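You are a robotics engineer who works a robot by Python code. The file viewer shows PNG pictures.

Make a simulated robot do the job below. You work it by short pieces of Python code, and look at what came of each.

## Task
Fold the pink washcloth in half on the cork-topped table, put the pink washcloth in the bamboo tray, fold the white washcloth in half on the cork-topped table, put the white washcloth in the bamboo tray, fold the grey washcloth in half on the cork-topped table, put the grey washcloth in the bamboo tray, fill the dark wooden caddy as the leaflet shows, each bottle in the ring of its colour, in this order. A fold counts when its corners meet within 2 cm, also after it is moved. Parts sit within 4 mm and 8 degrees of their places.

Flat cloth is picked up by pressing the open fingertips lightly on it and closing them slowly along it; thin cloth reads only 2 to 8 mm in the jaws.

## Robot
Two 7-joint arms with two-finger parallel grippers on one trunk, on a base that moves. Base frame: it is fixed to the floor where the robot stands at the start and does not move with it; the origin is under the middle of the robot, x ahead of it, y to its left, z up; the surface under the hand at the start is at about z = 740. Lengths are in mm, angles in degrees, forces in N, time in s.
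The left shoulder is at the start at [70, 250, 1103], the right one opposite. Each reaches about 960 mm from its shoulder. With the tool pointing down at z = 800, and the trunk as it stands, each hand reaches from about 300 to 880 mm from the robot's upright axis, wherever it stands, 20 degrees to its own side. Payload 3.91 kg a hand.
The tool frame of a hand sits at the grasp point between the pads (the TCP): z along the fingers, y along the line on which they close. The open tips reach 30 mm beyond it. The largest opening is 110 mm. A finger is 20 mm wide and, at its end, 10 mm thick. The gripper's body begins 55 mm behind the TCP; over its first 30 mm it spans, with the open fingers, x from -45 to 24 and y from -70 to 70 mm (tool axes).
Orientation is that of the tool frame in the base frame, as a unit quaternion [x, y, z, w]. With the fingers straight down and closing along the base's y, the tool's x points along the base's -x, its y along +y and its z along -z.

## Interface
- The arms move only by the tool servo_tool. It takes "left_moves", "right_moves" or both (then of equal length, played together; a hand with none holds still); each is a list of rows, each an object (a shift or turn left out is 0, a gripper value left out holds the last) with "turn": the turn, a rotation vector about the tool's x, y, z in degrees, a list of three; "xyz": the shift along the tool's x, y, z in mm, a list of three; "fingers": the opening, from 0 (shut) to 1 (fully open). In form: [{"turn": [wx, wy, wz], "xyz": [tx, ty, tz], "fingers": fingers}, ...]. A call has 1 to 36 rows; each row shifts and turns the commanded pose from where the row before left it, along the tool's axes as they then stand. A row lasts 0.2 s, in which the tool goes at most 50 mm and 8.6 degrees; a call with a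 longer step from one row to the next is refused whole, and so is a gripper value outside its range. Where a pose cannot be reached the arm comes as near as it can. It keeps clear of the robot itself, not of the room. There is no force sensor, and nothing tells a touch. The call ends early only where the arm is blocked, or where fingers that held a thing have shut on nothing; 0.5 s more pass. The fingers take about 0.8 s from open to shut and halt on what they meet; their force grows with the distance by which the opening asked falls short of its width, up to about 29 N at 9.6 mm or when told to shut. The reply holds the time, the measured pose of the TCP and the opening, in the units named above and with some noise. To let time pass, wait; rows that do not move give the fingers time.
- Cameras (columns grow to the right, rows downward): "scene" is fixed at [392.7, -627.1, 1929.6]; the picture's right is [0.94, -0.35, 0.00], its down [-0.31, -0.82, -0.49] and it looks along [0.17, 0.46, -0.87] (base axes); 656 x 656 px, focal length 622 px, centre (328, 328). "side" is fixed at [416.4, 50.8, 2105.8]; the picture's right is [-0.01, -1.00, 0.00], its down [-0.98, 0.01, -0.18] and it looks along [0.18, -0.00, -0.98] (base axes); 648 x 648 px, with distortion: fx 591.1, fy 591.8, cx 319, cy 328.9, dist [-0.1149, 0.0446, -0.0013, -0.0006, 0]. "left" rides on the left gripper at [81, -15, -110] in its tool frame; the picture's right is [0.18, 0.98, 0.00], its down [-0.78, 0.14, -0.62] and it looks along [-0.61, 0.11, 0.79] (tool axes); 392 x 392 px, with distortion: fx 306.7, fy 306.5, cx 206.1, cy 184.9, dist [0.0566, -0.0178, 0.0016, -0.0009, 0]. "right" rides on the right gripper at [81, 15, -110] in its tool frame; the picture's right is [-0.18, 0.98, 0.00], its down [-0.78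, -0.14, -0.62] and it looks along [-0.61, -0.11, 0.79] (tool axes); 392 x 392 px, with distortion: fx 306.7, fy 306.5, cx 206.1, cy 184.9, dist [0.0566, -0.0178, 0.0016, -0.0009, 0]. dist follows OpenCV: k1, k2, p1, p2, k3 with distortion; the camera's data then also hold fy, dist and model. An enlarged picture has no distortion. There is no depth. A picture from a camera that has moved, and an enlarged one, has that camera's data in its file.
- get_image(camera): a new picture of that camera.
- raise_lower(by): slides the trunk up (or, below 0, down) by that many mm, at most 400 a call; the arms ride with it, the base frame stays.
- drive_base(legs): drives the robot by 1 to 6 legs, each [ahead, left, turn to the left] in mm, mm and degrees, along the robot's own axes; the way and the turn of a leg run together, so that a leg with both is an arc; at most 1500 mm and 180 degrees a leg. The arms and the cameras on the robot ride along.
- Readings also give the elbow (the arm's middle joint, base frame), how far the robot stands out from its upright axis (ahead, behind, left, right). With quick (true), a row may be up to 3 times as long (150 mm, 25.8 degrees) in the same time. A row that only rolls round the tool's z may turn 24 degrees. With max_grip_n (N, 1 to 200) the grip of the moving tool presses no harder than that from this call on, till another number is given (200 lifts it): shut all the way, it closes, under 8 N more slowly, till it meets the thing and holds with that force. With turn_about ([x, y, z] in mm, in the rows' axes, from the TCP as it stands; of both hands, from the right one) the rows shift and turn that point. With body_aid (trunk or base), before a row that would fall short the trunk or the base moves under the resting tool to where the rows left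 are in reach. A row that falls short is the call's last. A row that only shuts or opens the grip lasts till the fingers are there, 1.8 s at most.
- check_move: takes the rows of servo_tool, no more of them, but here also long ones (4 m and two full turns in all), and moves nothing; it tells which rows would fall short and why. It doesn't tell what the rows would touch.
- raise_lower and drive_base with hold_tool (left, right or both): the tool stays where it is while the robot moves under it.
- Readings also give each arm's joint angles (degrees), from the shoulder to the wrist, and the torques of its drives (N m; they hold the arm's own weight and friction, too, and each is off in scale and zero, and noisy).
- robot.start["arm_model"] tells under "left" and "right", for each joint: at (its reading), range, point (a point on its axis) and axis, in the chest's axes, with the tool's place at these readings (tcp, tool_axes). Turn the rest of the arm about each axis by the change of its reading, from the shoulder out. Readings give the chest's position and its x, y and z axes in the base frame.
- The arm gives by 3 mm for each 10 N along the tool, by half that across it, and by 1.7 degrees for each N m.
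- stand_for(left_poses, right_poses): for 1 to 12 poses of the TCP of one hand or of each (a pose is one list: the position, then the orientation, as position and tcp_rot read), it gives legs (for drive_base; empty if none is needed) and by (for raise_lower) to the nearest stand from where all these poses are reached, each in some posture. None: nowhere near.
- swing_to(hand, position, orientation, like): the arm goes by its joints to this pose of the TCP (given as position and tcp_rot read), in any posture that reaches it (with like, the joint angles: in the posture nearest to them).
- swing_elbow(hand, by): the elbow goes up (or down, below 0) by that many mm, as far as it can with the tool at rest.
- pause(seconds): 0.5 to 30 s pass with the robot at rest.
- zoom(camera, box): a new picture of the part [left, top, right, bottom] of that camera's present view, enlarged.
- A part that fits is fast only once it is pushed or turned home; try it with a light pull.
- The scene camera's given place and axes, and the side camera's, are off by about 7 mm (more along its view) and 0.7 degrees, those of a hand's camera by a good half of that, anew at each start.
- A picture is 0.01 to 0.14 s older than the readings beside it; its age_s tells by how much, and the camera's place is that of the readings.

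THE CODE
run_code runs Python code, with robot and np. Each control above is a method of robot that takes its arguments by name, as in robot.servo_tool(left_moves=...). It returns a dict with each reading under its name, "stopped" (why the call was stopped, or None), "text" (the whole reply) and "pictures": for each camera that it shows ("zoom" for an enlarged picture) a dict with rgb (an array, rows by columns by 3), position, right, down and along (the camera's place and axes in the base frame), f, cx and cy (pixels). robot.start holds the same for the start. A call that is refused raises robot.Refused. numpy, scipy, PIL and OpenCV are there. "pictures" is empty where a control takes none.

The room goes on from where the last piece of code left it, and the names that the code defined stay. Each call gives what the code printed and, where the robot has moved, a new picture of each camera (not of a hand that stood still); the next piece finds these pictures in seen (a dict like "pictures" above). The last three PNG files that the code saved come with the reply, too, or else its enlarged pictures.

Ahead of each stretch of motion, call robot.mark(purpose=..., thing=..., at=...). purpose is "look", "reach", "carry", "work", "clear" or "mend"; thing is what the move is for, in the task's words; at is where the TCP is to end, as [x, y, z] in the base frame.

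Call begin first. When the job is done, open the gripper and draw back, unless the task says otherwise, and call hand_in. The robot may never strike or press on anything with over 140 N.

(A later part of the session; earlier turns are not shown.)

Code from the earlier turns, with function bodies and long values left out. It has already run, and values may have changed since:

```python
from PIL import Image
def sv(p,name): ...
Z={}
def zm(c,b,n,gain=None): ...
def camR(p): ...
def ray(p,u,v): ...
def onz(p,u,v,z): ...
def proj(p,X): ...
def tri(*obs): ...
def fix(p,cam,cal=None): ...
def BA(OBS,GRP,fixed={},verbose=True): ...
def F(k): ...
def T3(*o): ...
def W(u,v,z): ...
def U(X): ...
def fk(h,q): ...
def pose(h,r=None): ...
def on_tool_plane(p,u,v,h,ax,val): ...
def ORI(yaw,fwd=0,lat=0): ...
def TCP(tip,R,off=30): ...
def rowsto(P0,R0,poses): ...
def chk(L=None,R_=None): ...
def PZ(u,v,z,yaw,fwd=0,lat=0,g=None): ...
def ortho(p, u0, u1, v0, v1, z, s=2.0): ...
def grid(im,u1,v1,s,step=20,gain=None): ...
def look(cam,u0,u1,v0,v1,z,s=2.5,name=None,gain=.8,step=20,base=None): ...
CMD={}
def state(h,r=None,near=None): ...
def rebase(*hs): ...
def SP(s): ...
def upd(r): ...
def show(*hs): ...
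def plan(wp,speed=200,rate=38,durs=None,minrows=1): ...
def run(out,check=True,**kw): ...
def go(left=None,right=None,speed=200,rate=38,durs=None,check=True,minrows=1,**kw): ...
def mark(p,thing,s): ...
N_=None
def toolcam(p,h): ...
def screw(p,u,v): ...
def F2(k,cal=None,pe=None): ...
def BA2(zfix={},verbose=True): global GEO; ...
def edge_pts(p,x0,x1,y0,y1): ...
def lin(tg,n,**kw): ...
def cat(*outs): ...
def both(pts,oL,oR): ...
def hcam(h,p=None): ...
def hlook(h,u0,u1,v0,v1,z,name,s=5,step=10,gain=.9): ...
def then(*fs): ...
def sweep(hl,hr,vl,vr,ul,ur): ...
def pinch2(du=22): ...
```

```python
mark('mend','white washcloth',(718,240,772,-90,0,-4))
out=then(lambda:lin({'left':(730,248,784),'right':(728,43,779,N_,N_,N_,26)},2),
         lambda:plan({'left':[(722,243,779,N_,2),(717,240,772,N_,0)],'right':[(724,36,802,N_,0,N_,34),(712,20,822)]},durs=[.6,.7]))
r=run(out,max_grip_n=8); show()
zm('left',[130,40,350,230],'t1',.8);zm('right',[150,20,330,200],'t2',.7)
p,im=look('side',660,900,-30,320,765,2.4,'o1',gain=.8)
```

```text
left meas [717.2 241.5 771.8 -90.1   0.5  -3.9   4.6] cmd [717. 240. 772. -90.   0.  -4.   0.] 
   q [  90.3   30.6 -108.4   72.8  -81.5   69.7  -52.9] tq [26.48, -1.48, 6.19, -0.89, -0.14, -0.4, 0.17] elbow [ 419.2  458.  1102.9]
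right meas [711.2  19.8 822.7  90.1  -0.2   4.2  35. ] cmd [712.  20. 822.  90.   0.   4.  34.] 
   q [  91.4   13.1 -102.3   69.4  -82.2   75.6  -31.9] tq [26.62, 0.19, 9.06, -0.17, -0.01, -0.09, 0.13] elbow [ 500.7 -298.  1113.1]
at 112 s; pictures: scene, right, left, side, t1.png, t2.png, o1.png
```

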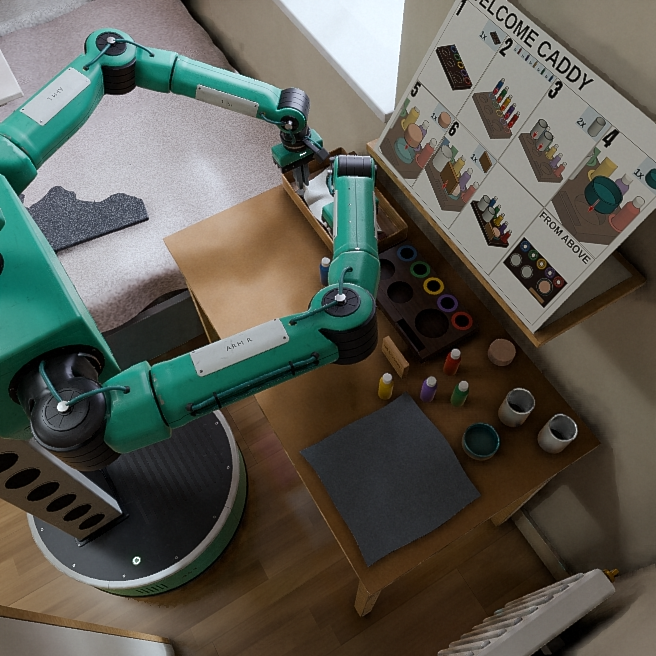

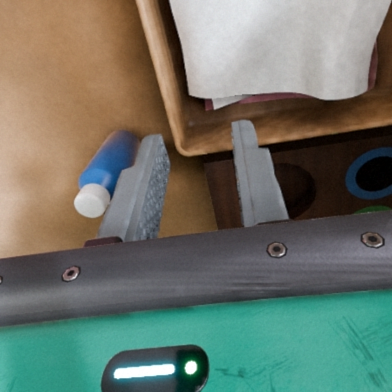

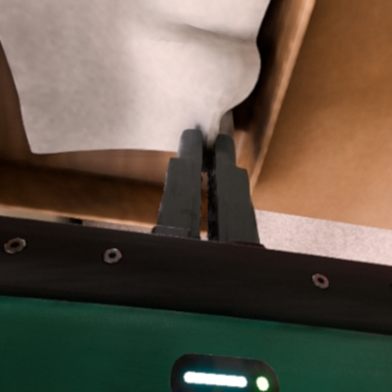

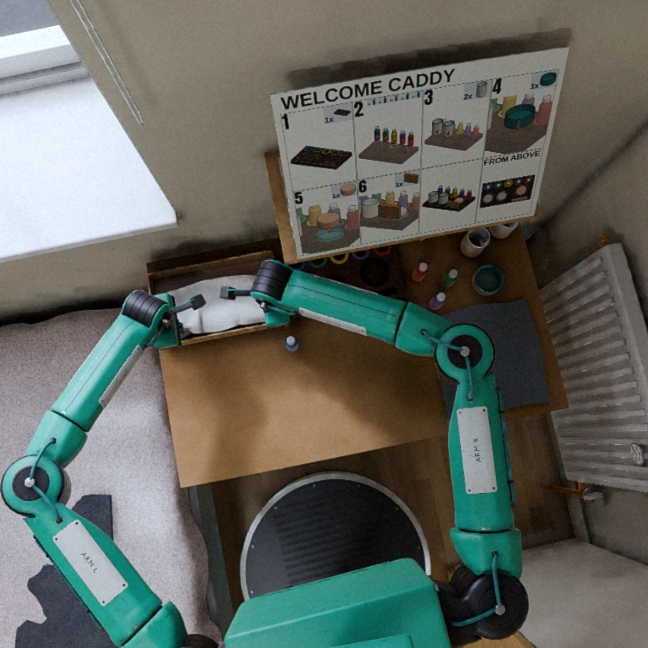

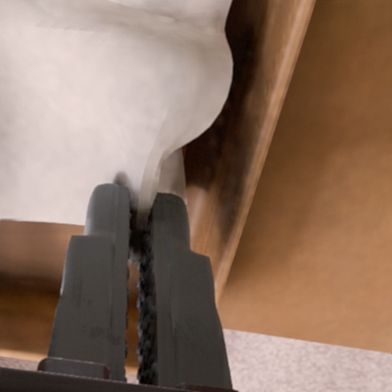

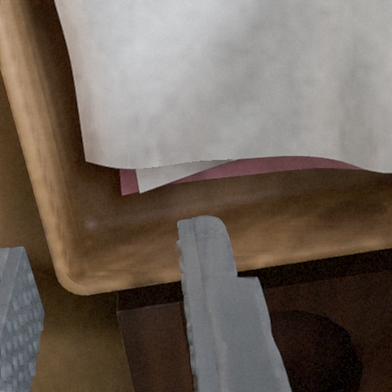

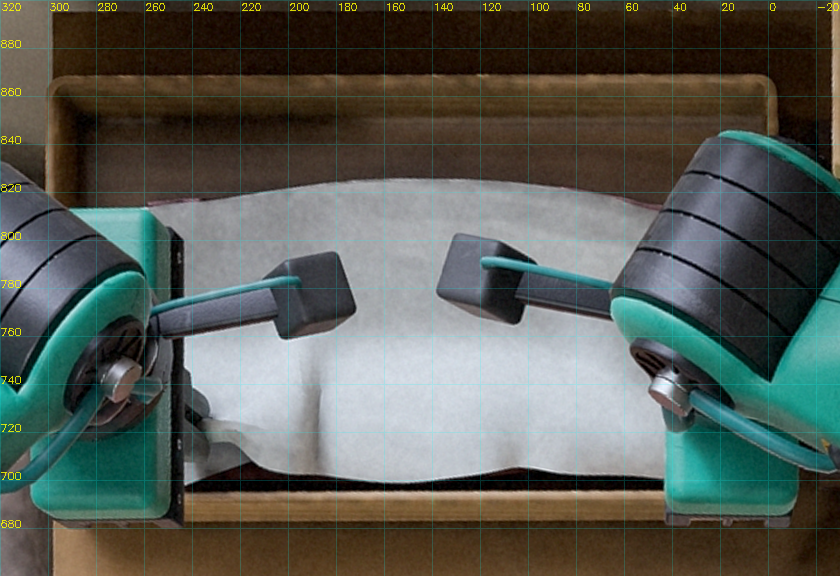

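```python
rcC=fix(Z['t2'],'right')
for z in(762,766,770,774,778): print(z,'top',U(onz(rcC,87,162,z)),'edge',U(onz(rcC,76,90,z)),'bot',U(onz(rcC,139,192,z)),'pink',U(onz(rcC,122,196,z)))
print('rim',U(onz(rcC,38,190,792)),U(onz(rcC,24,120,792)),U(onz(rcC,28,190,792)))
zm('right',[165,50,255,140],'t6',.6)
```

```text
762 top [704.   28.4 762. ] edge [705.2  49.8 762. ] bot [718.3  16.2 762. ] pink [712.8  15.8 762. ]
766 top [704.5  29.6 766. ] edge [705.7  50.6 766. ] bot [718.6  17.6 766. ] pink [713.1  17.2 766. ]
770 top [705.   30.8 770. ] edge [706.2  51.4 770. ] bot [718.8  19.  770. ] pink [713.5  18.7 770. ]
774 top [705.5  32.  774. ] edge [706.7  52.2 774. ] bot [719.1  20.5 774. ] pink [713.8  20.1 774. ]
778 top [706.1  33.2 778. ] edge [707.2  52.9 778. ] bot [719.3  21.9 778. ] pink [714.2  21.5 778. ]
rim [693.1  32.1 792. ] [694.1  50.8 792. ] [690.4  32.6 792. ]
at 112 s; pictures: t6.png
```

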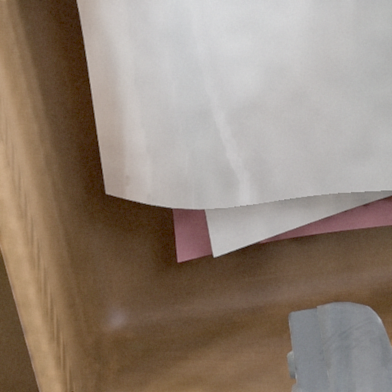

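```python
rebase('right')
mark('mend','white washcloth',(755,44,763,90,0,7))
r=go(left=[(717,240,770),(717,240,760),(717,240,752.5)],right=[(733,34,795,90,0,7,10),(735,38,773,N_,N_,N_,0),(735,38,762.5)],speed=[80,60,25]); show()
if state('left')[2]-CMD['left'][2]>.6 and state('right')[2]-CMD['right'][2]>.6:
    r=go(left=[(738,246,752.8)],right=[(755,44,762.8)],speed=30); show()
p,im=look('side',660,900,-30,320,765,2.4,'o1',gain=.8)
```

```text
left meas [716.7 240.5 753.8 -90.2   0.7  -3.9   4.6] cmd [717.  240.  752.5 -90.    0.   -4.    0. ] 
   q [  88.7   30.1 -108.7   71.9  -82.2   68.3  -53. ] tq [24.79, -2.08, 5.17, -1.2, 0.13, -0.15, 0.17] elbow [ 420.6  454.7 1093.9]
right meas [735.5  38.1 764.4  90.1  -0.2   7.    0. ] cmd [735.   38.  762.5  90.    0.    7.    0. ] 
   q [  85.3    8.7 -102.1   59.   -83.    71.   -37.8] tq [25.6, -0.32, 7.45, -0.57, 0.06, -0.19, 0.01] elbow [ 501.3 -267.6 1071.2]
left meas [737.9 247.1 753.6 -90.2   0.4  -3.8   4.6] cmd [738.  246.  752.8 -90.    0.   -4.    0. ] 
   q [  87.8   27.9 -107.7   65.8  -81.    69.4  -57.1] tq [26.08, -1.16, 5.16, -0.08, -0.24, -0.48, 0.24] elbow [ 428.3  441.9 1088.1]
right meas [754.7  44.4 764.4  90.3  -0.4   7.1   0. ] cmd [755.   44.  762.8  90.    0.    7.    0. ] 
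   q [  84.5    5.6 -101.3   51.7  -82.    72.1  -42.1] tq [26.18, -0.6, 6.59, -0.55, -0.25, -0.24, 0.01] elbow [ 501.9 -245.3 1066.1]
at 115 s; pictures: scene, right, left, side, o1.png
```

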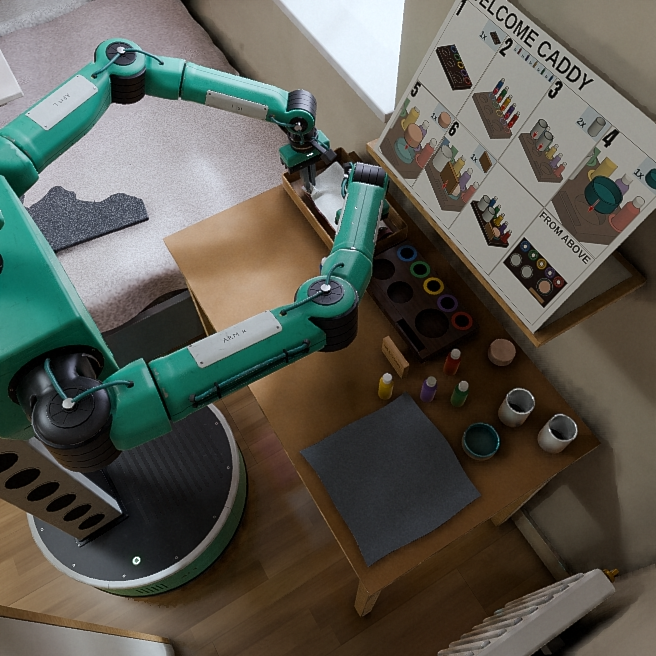

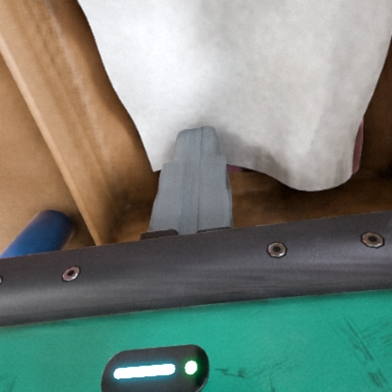

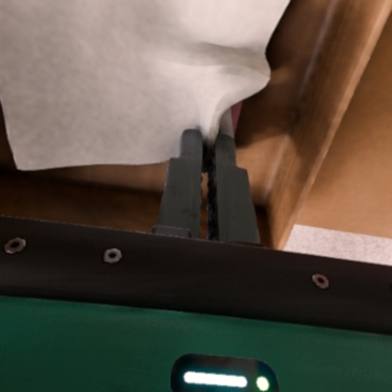

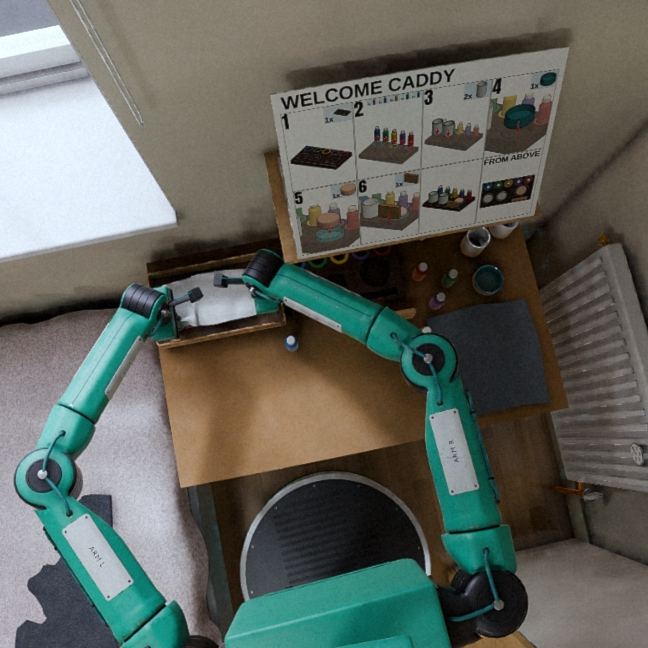

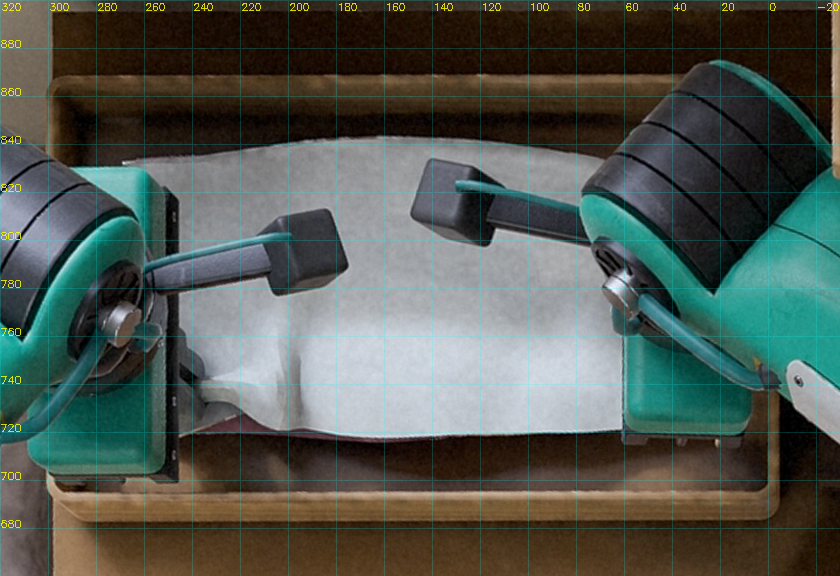

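```python
zm('right',[120,90,290,220],'t6',.7)
mark('mend','white washcloth',(757,31,763,90,0,7))
out=then(lambda:lin({'left':(N_,N_,750),'right':(N_,N_,763.5)},1),lambda:lin({'left':(N_,N_,N_),'right':(757,31,763.5)},4))
r=run(out); show()
zm('right',[120,90,290,220],'t2',.7)
p,im=look('side',660,900,-30,320,765,2.4,'o1',gain=.8)
```

```text
left meas [738.1 246.9 752.3 -90.1   0.7  -3.9   4.6] cmd [738. 246. 750. -90.   0.  -4.   0.] 
   q [  87.7   28.  -107.7   65.9  -81.1   69.2  -57. ] tq [24.8, -1.26, 4.66, -0.99, -0.22, -0.2, 0.31] elbow [ 428.4  442.1 1086.9]
right meas [756.8  32.9 764.7  90.1  -0.3   7.4   0. ] cmd [757.   31.  763.5  90.    0.    7.    0. ] 
   q [  84.6    7.1 -101.2   52.8  -82.    71.9  -42.5] tq [27.26, 0.84, 6.91, -0.6, -0.34, 0.16, 0.14] elbow [ 501.7 -255.6 1066. ]
at 117 s; pictures: scene, right, side, t6.png, t2.png, o1.png
```

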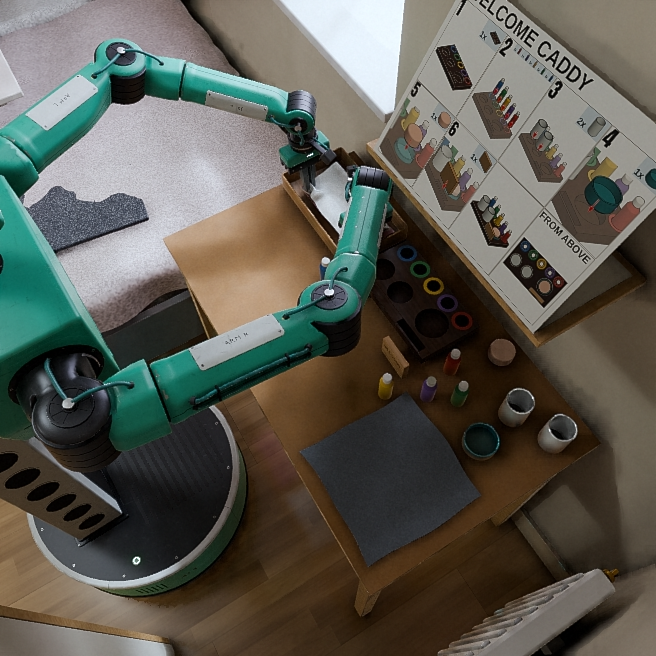

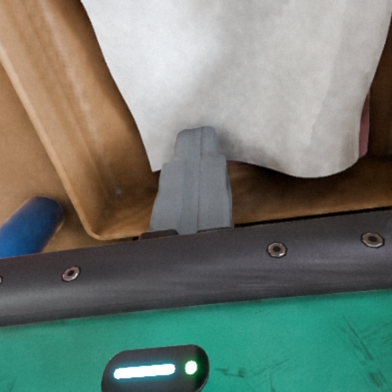

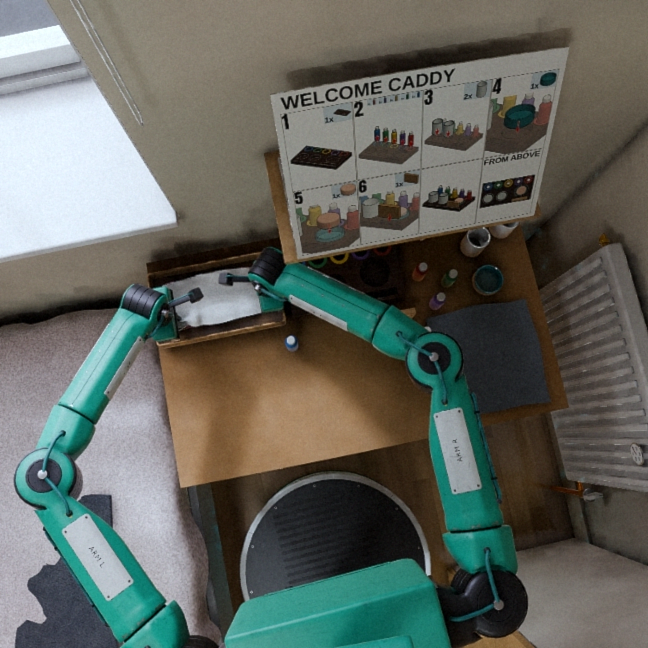

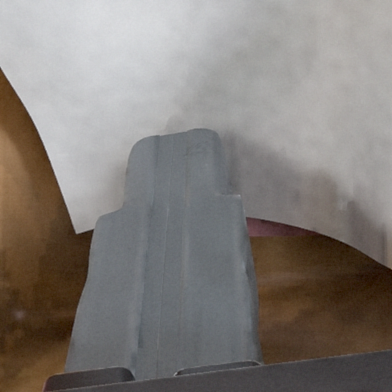

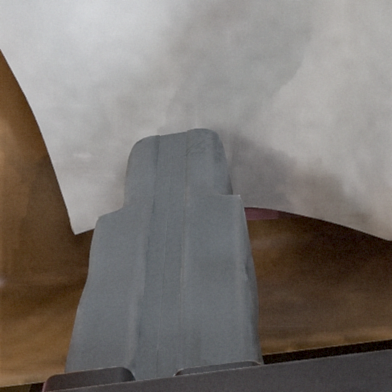

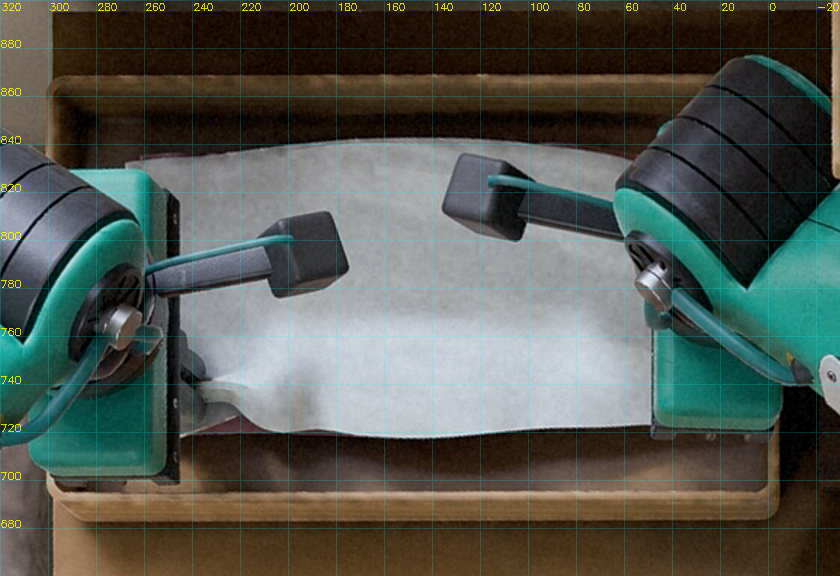

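```python
r=go(right=[(758,26,763.5),(756,27,780),(735,30,812,N_,0,4)],speed=[20,50,90]); show('right')
zm('right',[120,20,320,200],'t2',.7);zm('left',[130,20,350,230],'t1',.8)
p,im=look('side',660,900,-30,320,765,2.4,'o1',gain=.8)
```

```text
right meas [734.9  29.6 811.9  90.1  -0.    4.2   0. ] cmd [735.  30. 812.  90.   0.   4.   0.] 
   q [  89.5    9.5 -101.6   61.4  -82.5   76.   -35.9] tq [28.05, -0.82, 8.87, -0.59, 0.15, 0.03, 0.08] elbow [ 502.8 -271.9 1099.9]
at 118 s; pictures: scene, right, side, t2.png, t1.png, o1.png
```

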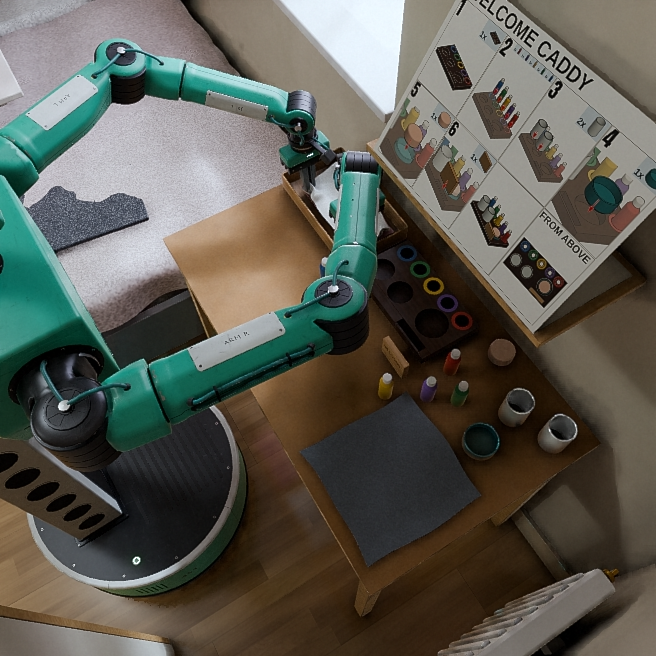

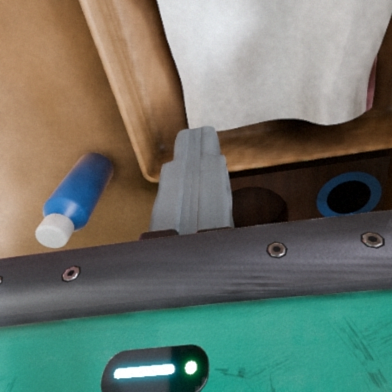

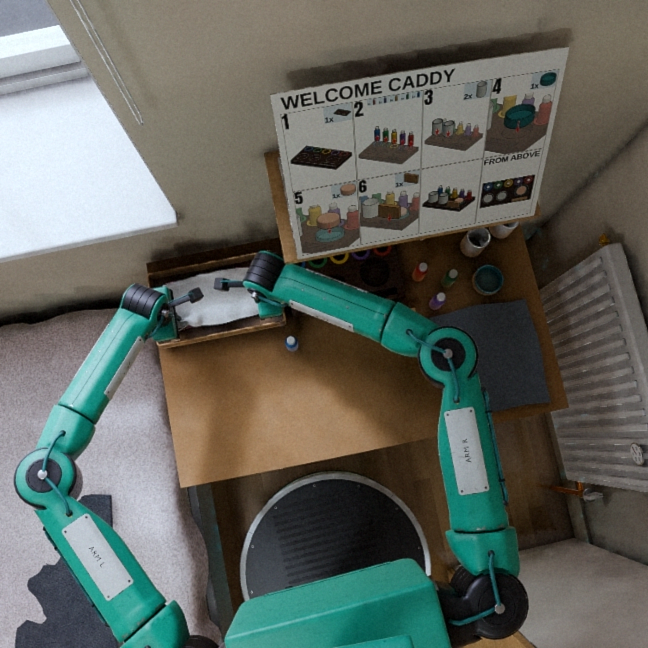

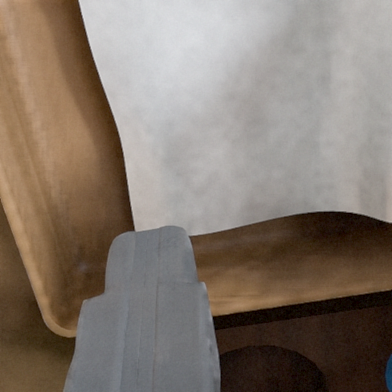

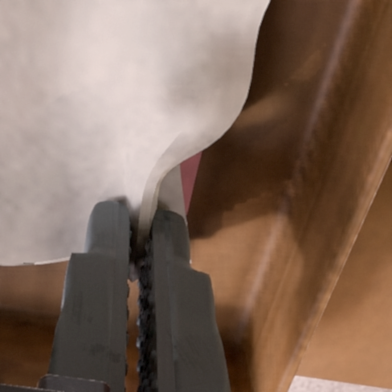

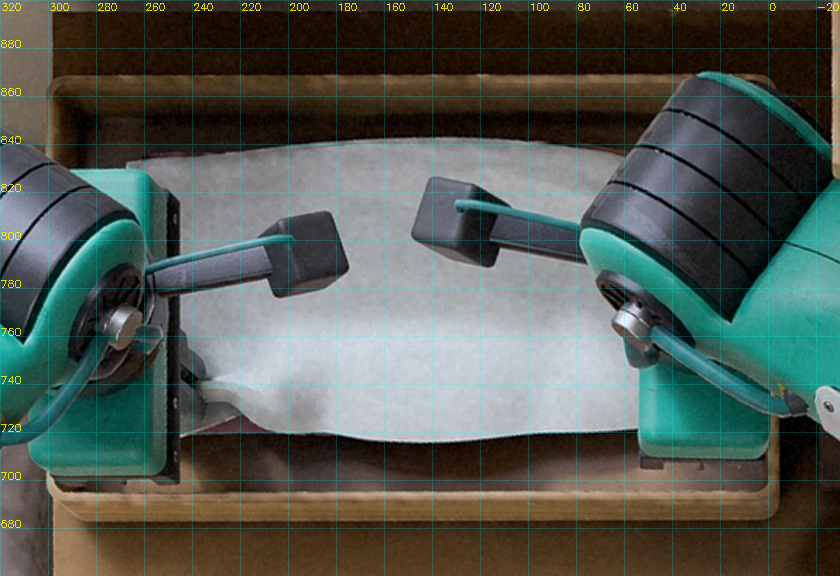

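```python
mark('clear','white washcloth',(620,200,845,-90,0,-4))
out=then(lambda:lin({'left':(738,247,764),'right':(730,29,815)},2),
         lambda:lin({'left':(730,247,768,N_,N_,N_,28),'right':(722,26,820,N_,N_,N_,10)},2),
         lambda:plan({'left':[(727,247,805,N_,N_,N_,40),(675,250,838,N_,N_,N_,50)],'right':[(700,15,838,N_,3,N_,25),(620,-45,858,N_,3,N_,50)]},speed=[90,160]))
r=run(out,max_grip_n=8); show()
zm('left',[40,20,240,180],'t1',.8);zm('scene',[330,200,400,270],'t7',.6)
p,im=look('side',660,900,-30,320,765,2.4,'o1',gain=.8)
```

```text
left meas [674.6 250.9 836.9 -90.1   0.6  -4.1  50.4] cmd [675. 250. 838. -90.   0.  -4.  50.] 
   q [  96.9   37.6 -107.8   85.4  -80.9   73.7  -47.7] tq [24.53, -1.63, 6.87, -0.59, -0.02, -0.3, 0.2] elbow [ 390.4  498.3 1140.9]
right meas [619.9 -45.4 858.   90.    3.2   4.3  50.1] cmd [620. -45. 858.  90.   3.   4.  50.] 
   q [  96.5   28.8 -102.5   98.6  -87.7   74.7  -17.8] tq [22.79, -0.57, 9.95, -0.61, -0.02, -0.1, 0.04] elbow [ 470.3 -403.2 1144.2]
at 121 s; pictures: scene, right, left, side, t1.png, t7.png, o1.png
```

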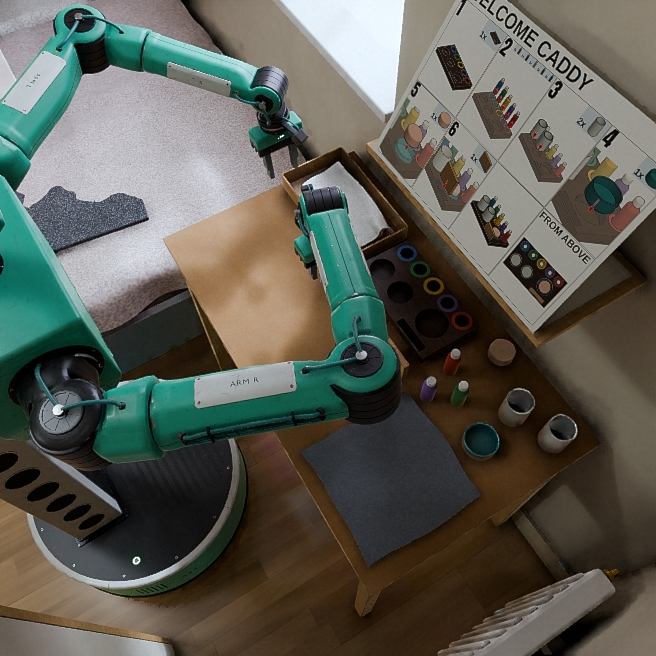

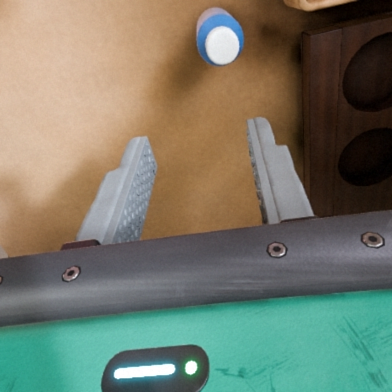

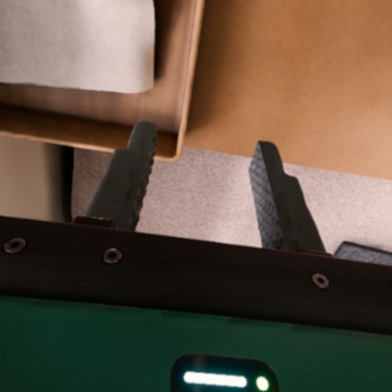

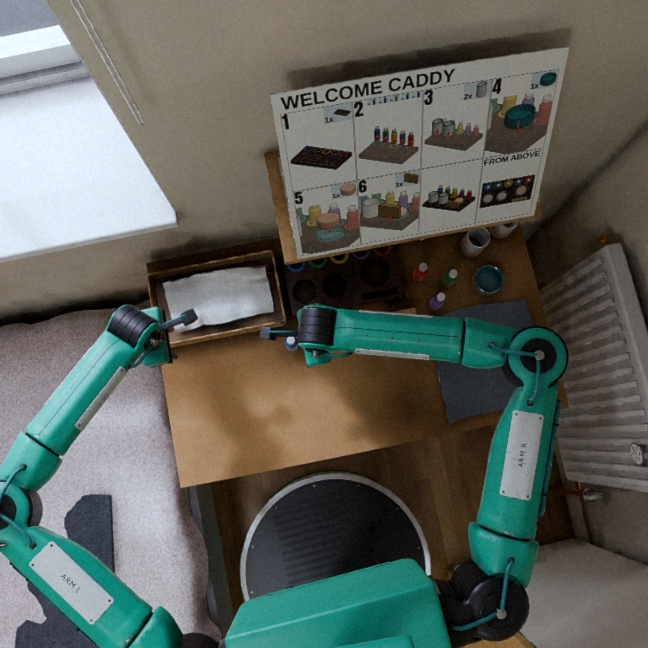

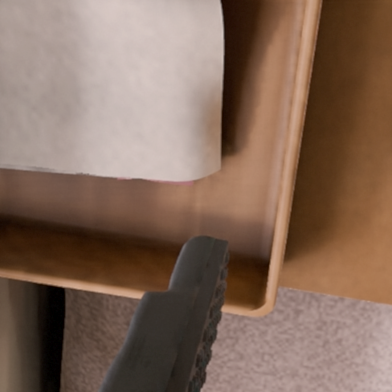

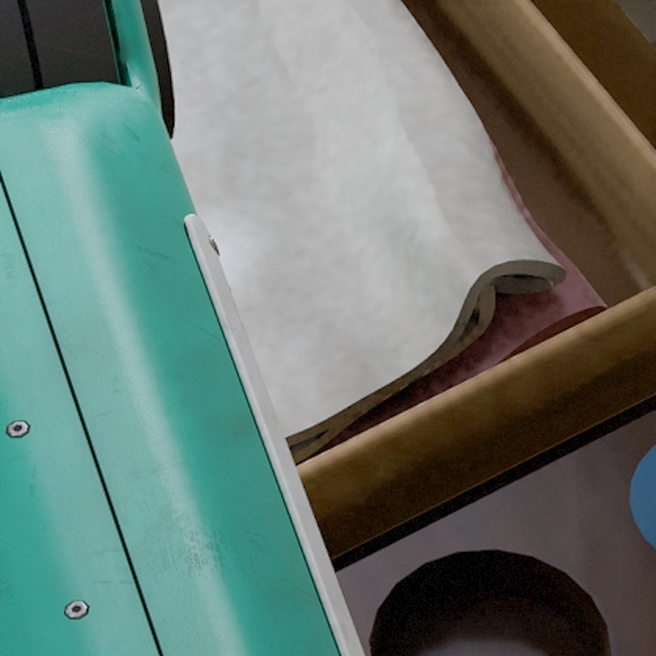

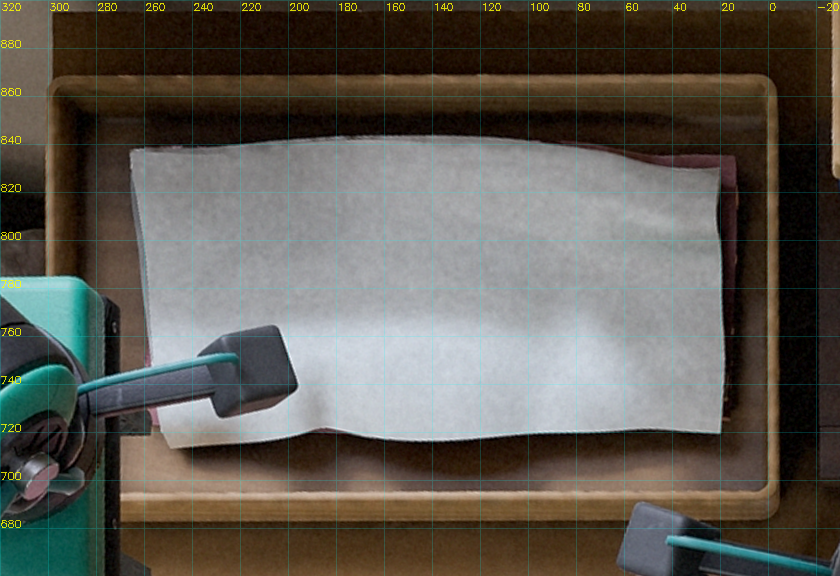

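```python
zm('left',[110,50,180,120],'t1',.8);zm('scene',[280,165,335,220],'t5',.8);zm('side',[160,305,215,345],'t6',.9)
```

```text
at 121 s; pictures: t1.png, t5.png, t6.png
```

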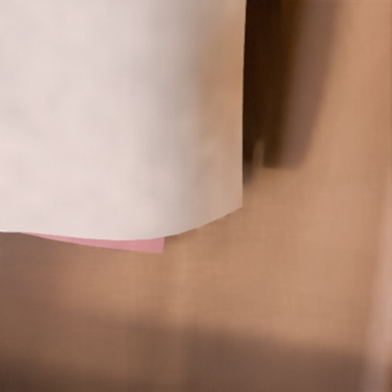

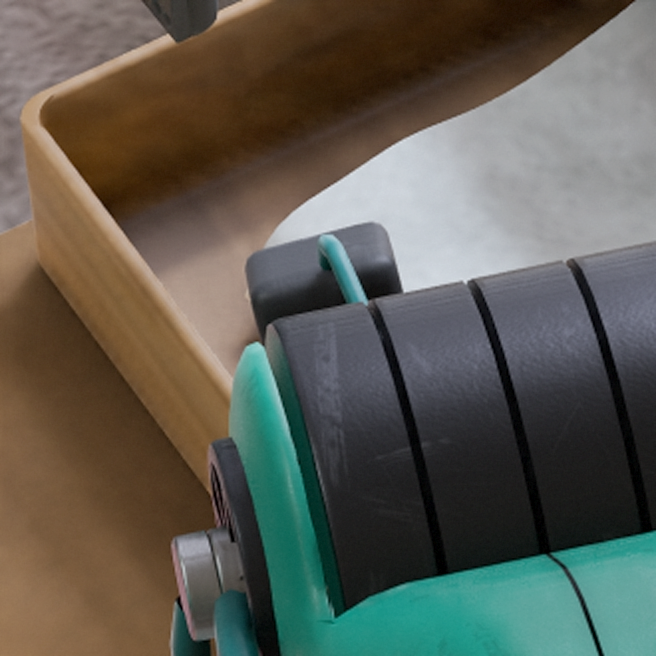

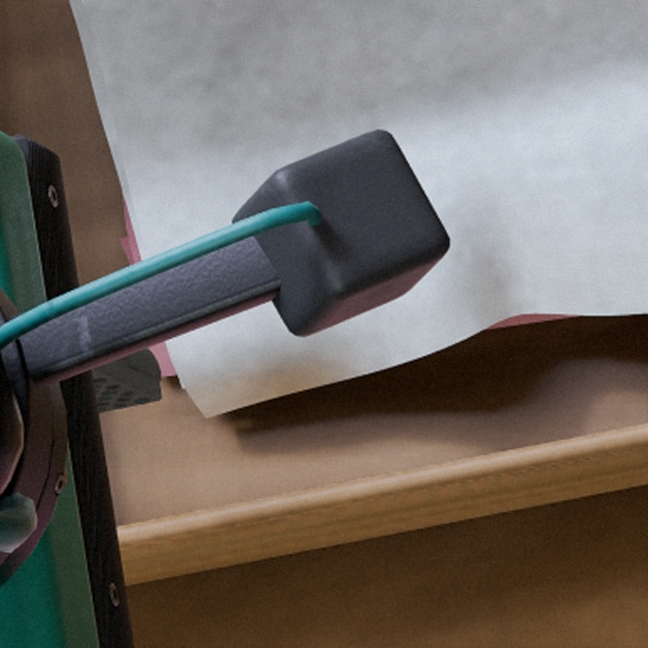

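```python
rebase()
mark('reach','grey washcloth',(613,-343,762,-90,0,-4))
r=go(left=[(600,160,856,-85,0,-4,50),(570,-20,856,-80)],right=[(605,-130,864,95,4,4,50),(615,-265,864,100,6)],speed=230)
zm('scene',[335,205,405,275],'t7',.6); zm('scene',[285,165,345,225],'t5',.8)
r=robot.drive_base(legs=[[52,8,-25]]); upd(r); print(r['text'][-260:]); rebase(); show()
p,im=look('side',360,700,-610,-290,744.5,2.4,'o1',gain=.6)
```

```text
137.9]
trunk travel left (down, up): [-542.0, 398.0]
robot x, y, heading: [69.7, 8.3, -11.1]
stands out: [630.0, 290.0, 380.0, 660.0]
chest position: [75.8, 9.1, 1106.8]
chest axes: [[0.9822, -0.1878, -0.0041], [0.1878, 0.9822, 0.0012], [0.0038, -0.0019, 1.0]]
left meas [ 564.6 -250.2  855.2 -105.1   -1.8   -3.3   50.4] cmd [ 564.6 -250.2  855.2 -105.1   -1.8   -3.3   50. ] 
   q [  98.8   12.6 -105.2   94.1  -81.1   72.6   -4.2] tq [24.17, -1.21, 6.65, -1.07, 0.01, -0.5, 0.16] elbow [ 618.3  122.4 1162. ]
right meas [ 502.1 -490.7  865.1   75.2    6.9    1.2   50.1] cmd [ 502.1 -490.7  865.1   75.2    6.9    1.2   50. ] 
   q [  98.8   57.1 -104.5  107.9  -90.    75.   -46.5] tq [17.76, -2.22, 9.46, -1.11, 0.01, 0.03, -0.09] elbow [ 140.  -649.1 1137.9]
at 125 s; pictures: scene, right, left, side, t7.png, t5.png, o1.png
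```

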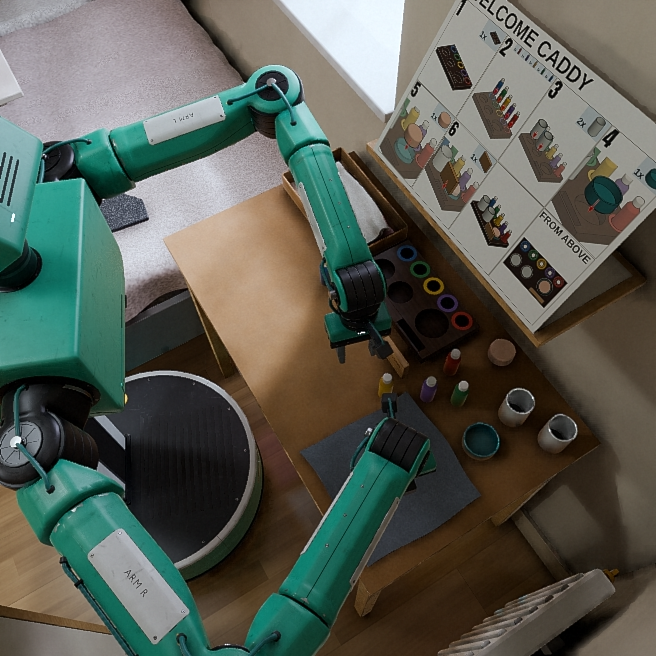

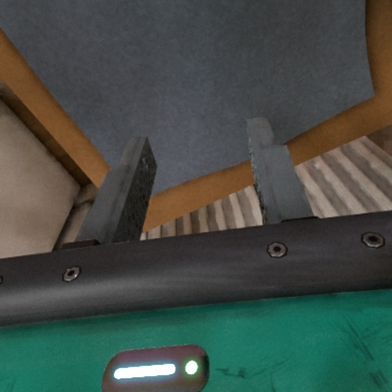

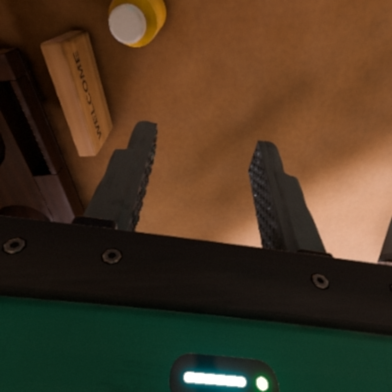

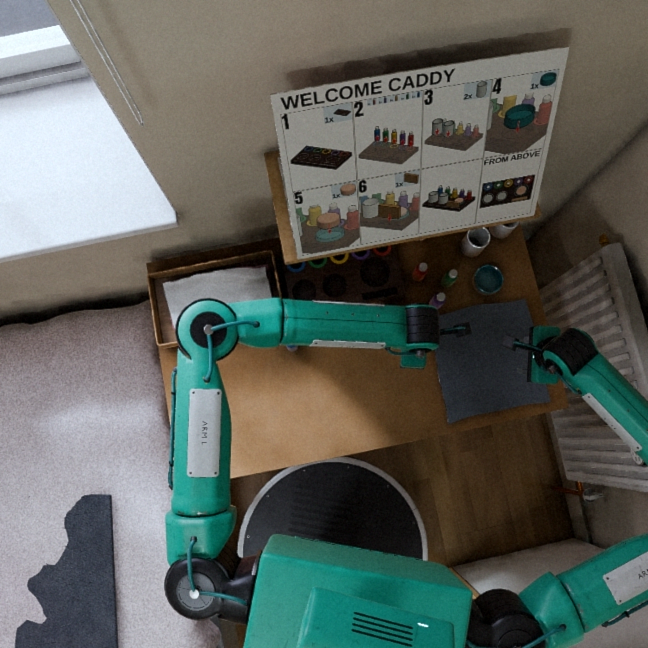

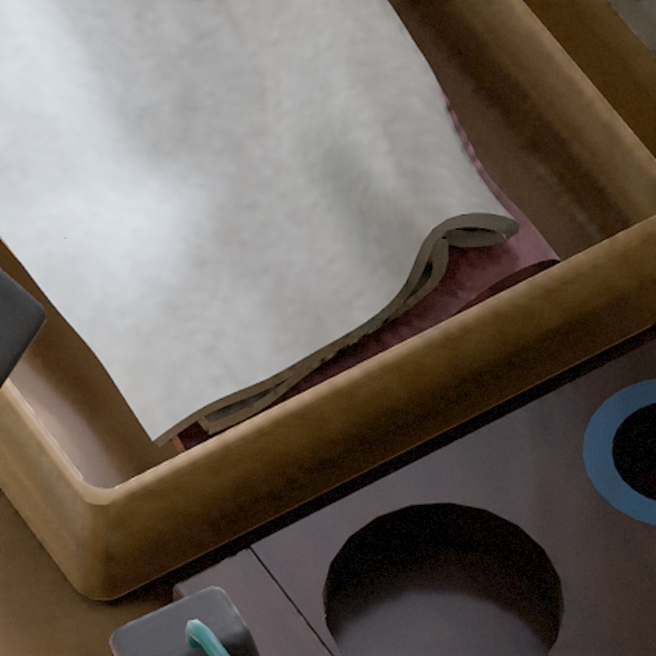

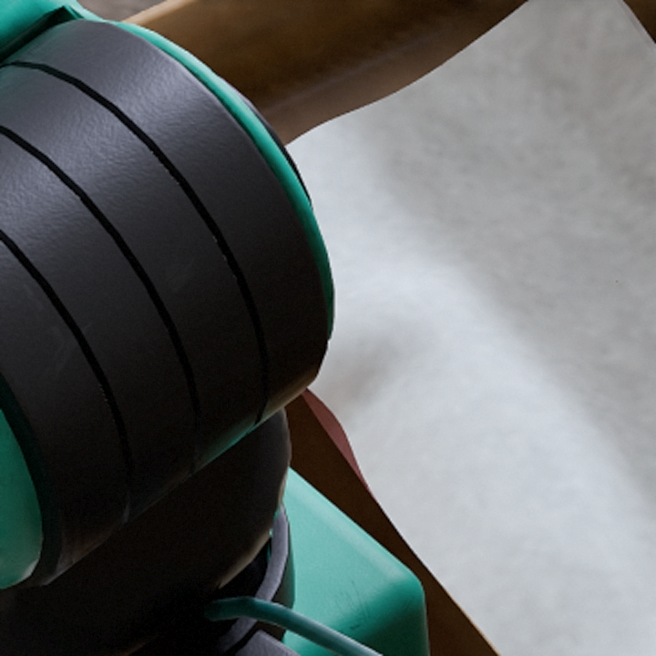

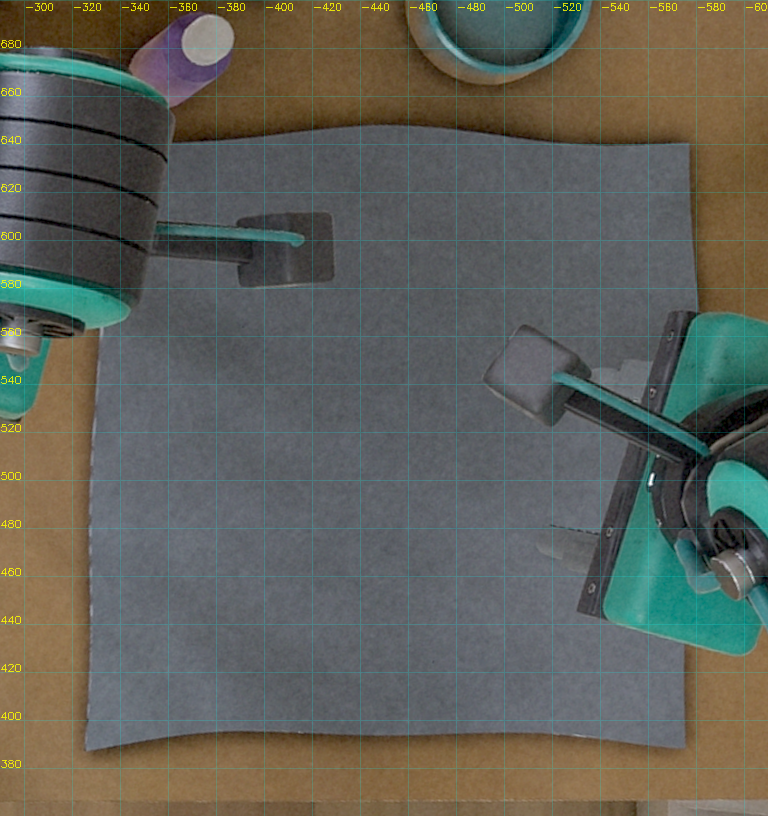

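```python
print('yellow cap told',U(onz(hcam('left'),127,23,814)),'grey FR told',U(onz(hcam('right'),374,96,748)))
mark('reach','grey washcloth',(609,-346,765,-90,0,-4))
r=go(left=[(603,-338,846,-91,0,-4,50),(607,-346,812,-90),(607,-346,768)],right=[(600,-555,850,89,0,4,50),(612,-563,818,90),(612,-563,777)],speed=[170,110,80]); show()
a_=hlook('left',570,680,-390,-300,739,None,gain=.6);b_=hlook('right',570,680,-610,-520,748,None,gain=.6)
Image.fromarray(np.hstack([a_,b_])).save('o2.png')
```

```text
yellow cap told [ 600.8 -306.7  814. ] grey FR told [ 646.1 -577.5  748. ]
left meas [ 607.3 -346.5  768.3  -89.9    0.    -4.    50.4] cmd [ 607. -346.  768.  -90.    0.   -4.   50.] 
   q [  89.5   -1.8 -108.2   68.3  -84.    68.7    1.2] tq [26.0, -1.98, 5.89, -0.41, -0.04, -0.37, 0.26] elbow [ 589.    26.9 1096.9]
right meas [ 612.4 -563.   777.1   90.     0.3    4.1   50.1] cmd [ 612. -563.  777.   90.    0.    4.   50.] 
   q [  88.2   40.4 -103.8   70.3  -82.2   74.4  -83.2] tq [25.34, 0.55, 9.2, -0.44, 0.08, 0.07, 0.02] elbow [ 248.9 -604.9 1091.9]
at 128 s; pictures: scene, right, left, side, o2.png
```

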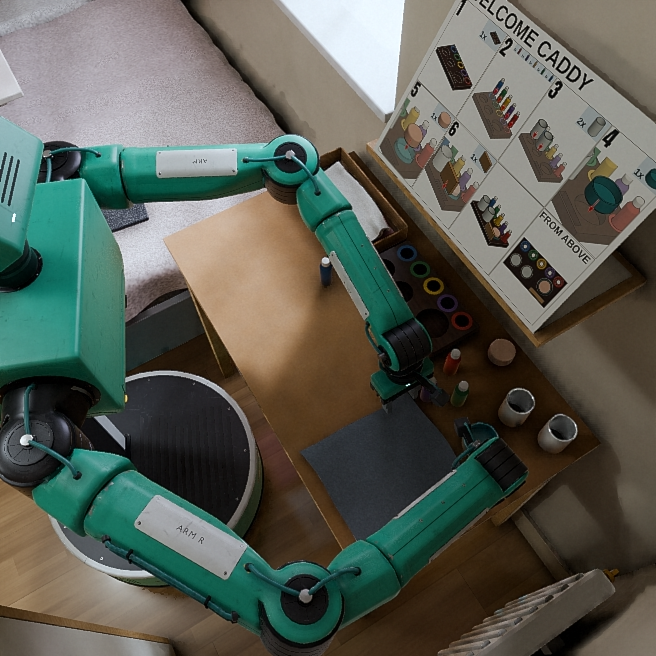

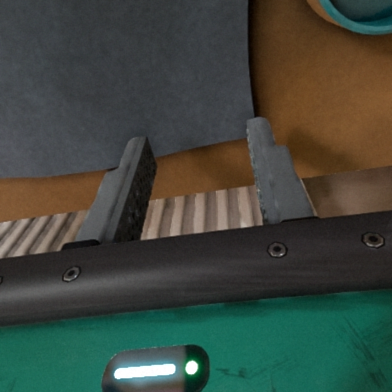

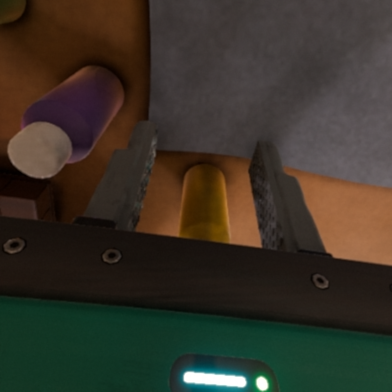

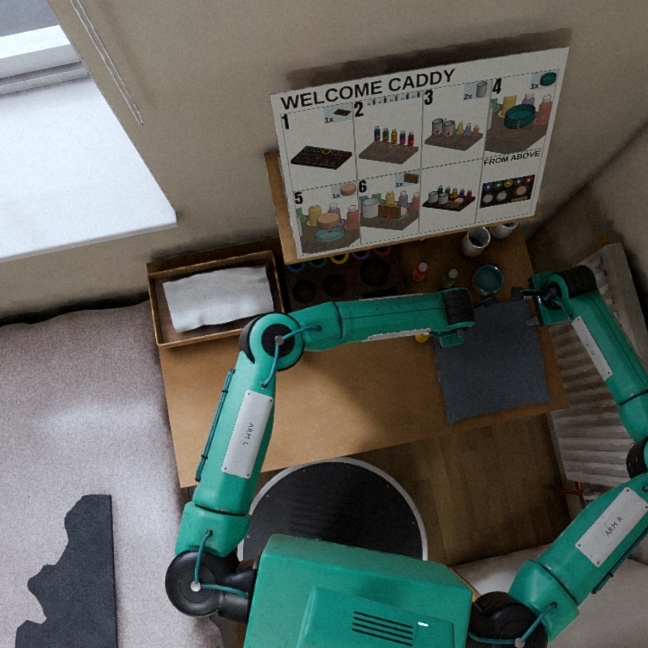

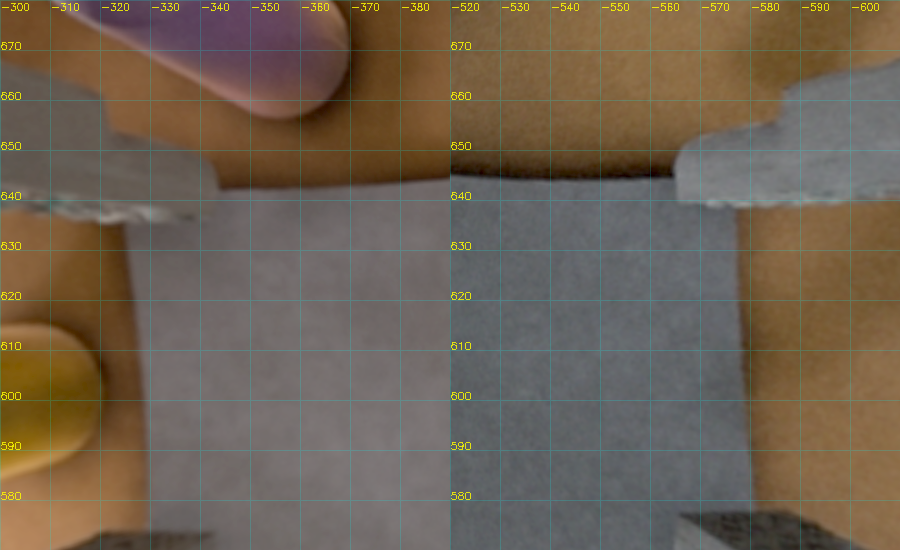

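```python
rebase()
r=go(left=[(610.5,-343,749,-90,0,-4),(N_,N_,736.3)],right=[(614,-562,758,90,0,4),(N_,N_,745)],speed=[55,28]); show()
```

```text
left meas [ 610.3 -342.3  738.6  -89.9    0.2   -4.    50.4] cmd [ 610.5 -343.   736.3  -90.     0.    -4.    50. ] 
   q [  86.9   -2.  -109.5   66.7  -85.4   66.8    0.4] tq [24.3, -3.01, 5.6, -0.62, 0.01, -0.64, 0.21] elbow [ 587.6   26.4 1079. ]
right meas [ 613.5 -562.7  749.1   89.9   -0.3    3.9   50.1] cmd [ 614. -562.  745.   90.    0.    4.   50.] 
   q [  85.6   38.8 -104.1   67.6  -82.8   72.9  -84. ] tq [20.21, -0.75, 6.47, 0.01, 0.01, -0.45, 0.13] elbow [ 257.4 -598.5 1078. ]
at 130 s; pictures: scene, right, left, side
```

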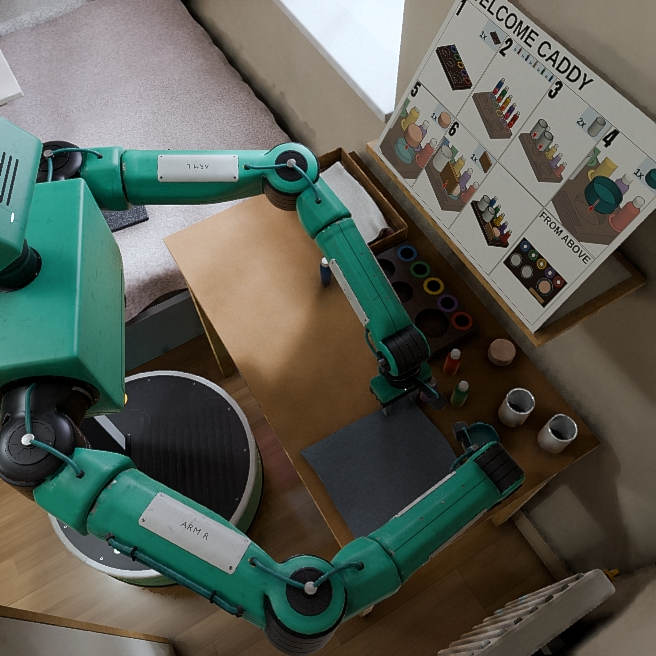

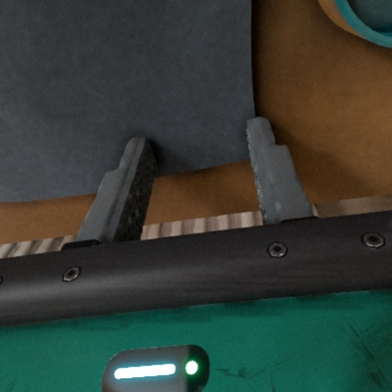

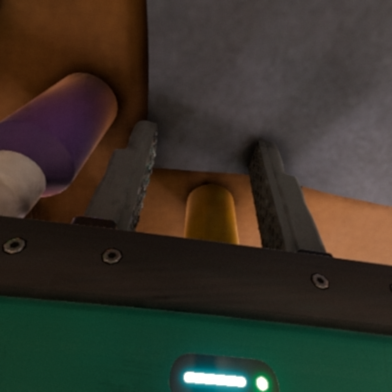

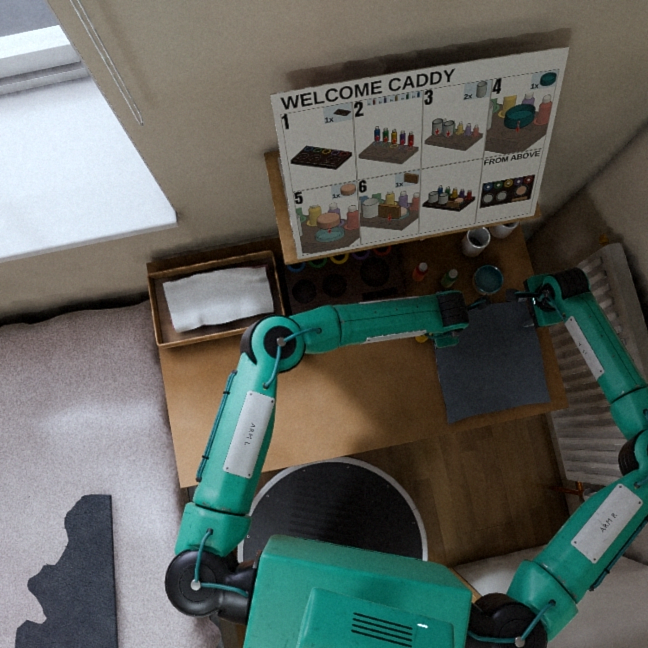

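```python
r=run(lin({'left':(586.5,N_,736,N_,N_,N_,0),'right':(590,N_,746.3,N_,N_,N_,0)},10),max_grip_n=10); show()
zm('left',[110,70,310,220],'t1',.6);zm('right',[100,70,300,220],'t2',.6)
p,im=look('side',360,620,-610,-290,744.5,2.4,'o1',gain=.6)
```

```text
left meas [ 586.3 -343.   738.3  -90.3   -0.2   -4.3    5.1] cmd [ 586.5 -343.   736.   -90.     0.    -4.     0. ] 
   q [  87.3   -2.  -109.6   70.4  -86.3   66.2    3.8] tq [21.83, -1.96, 4.64, 0.0, -0.18, -0.29, 0.23] elbow [ 587.6   26.1 1081.1]
right meas [ 590.4 -561.9  749.4   89.9   -0.     4.     7.8] cmd [ 590.  -562.   746.3   90.     0.     4.     0. ] 
   q [  86.    42.6 -104.3   73.5  -84.1   72.1  -81.7] tq [20.44, 1.89, 7.36, 0.39, 0.02, 0.39, 0.11] elbow [ 235.2 -612.4 1081. ]
at 133 s; pictures: scene, right, left, side, t1.png, t2.png, o1.png
```

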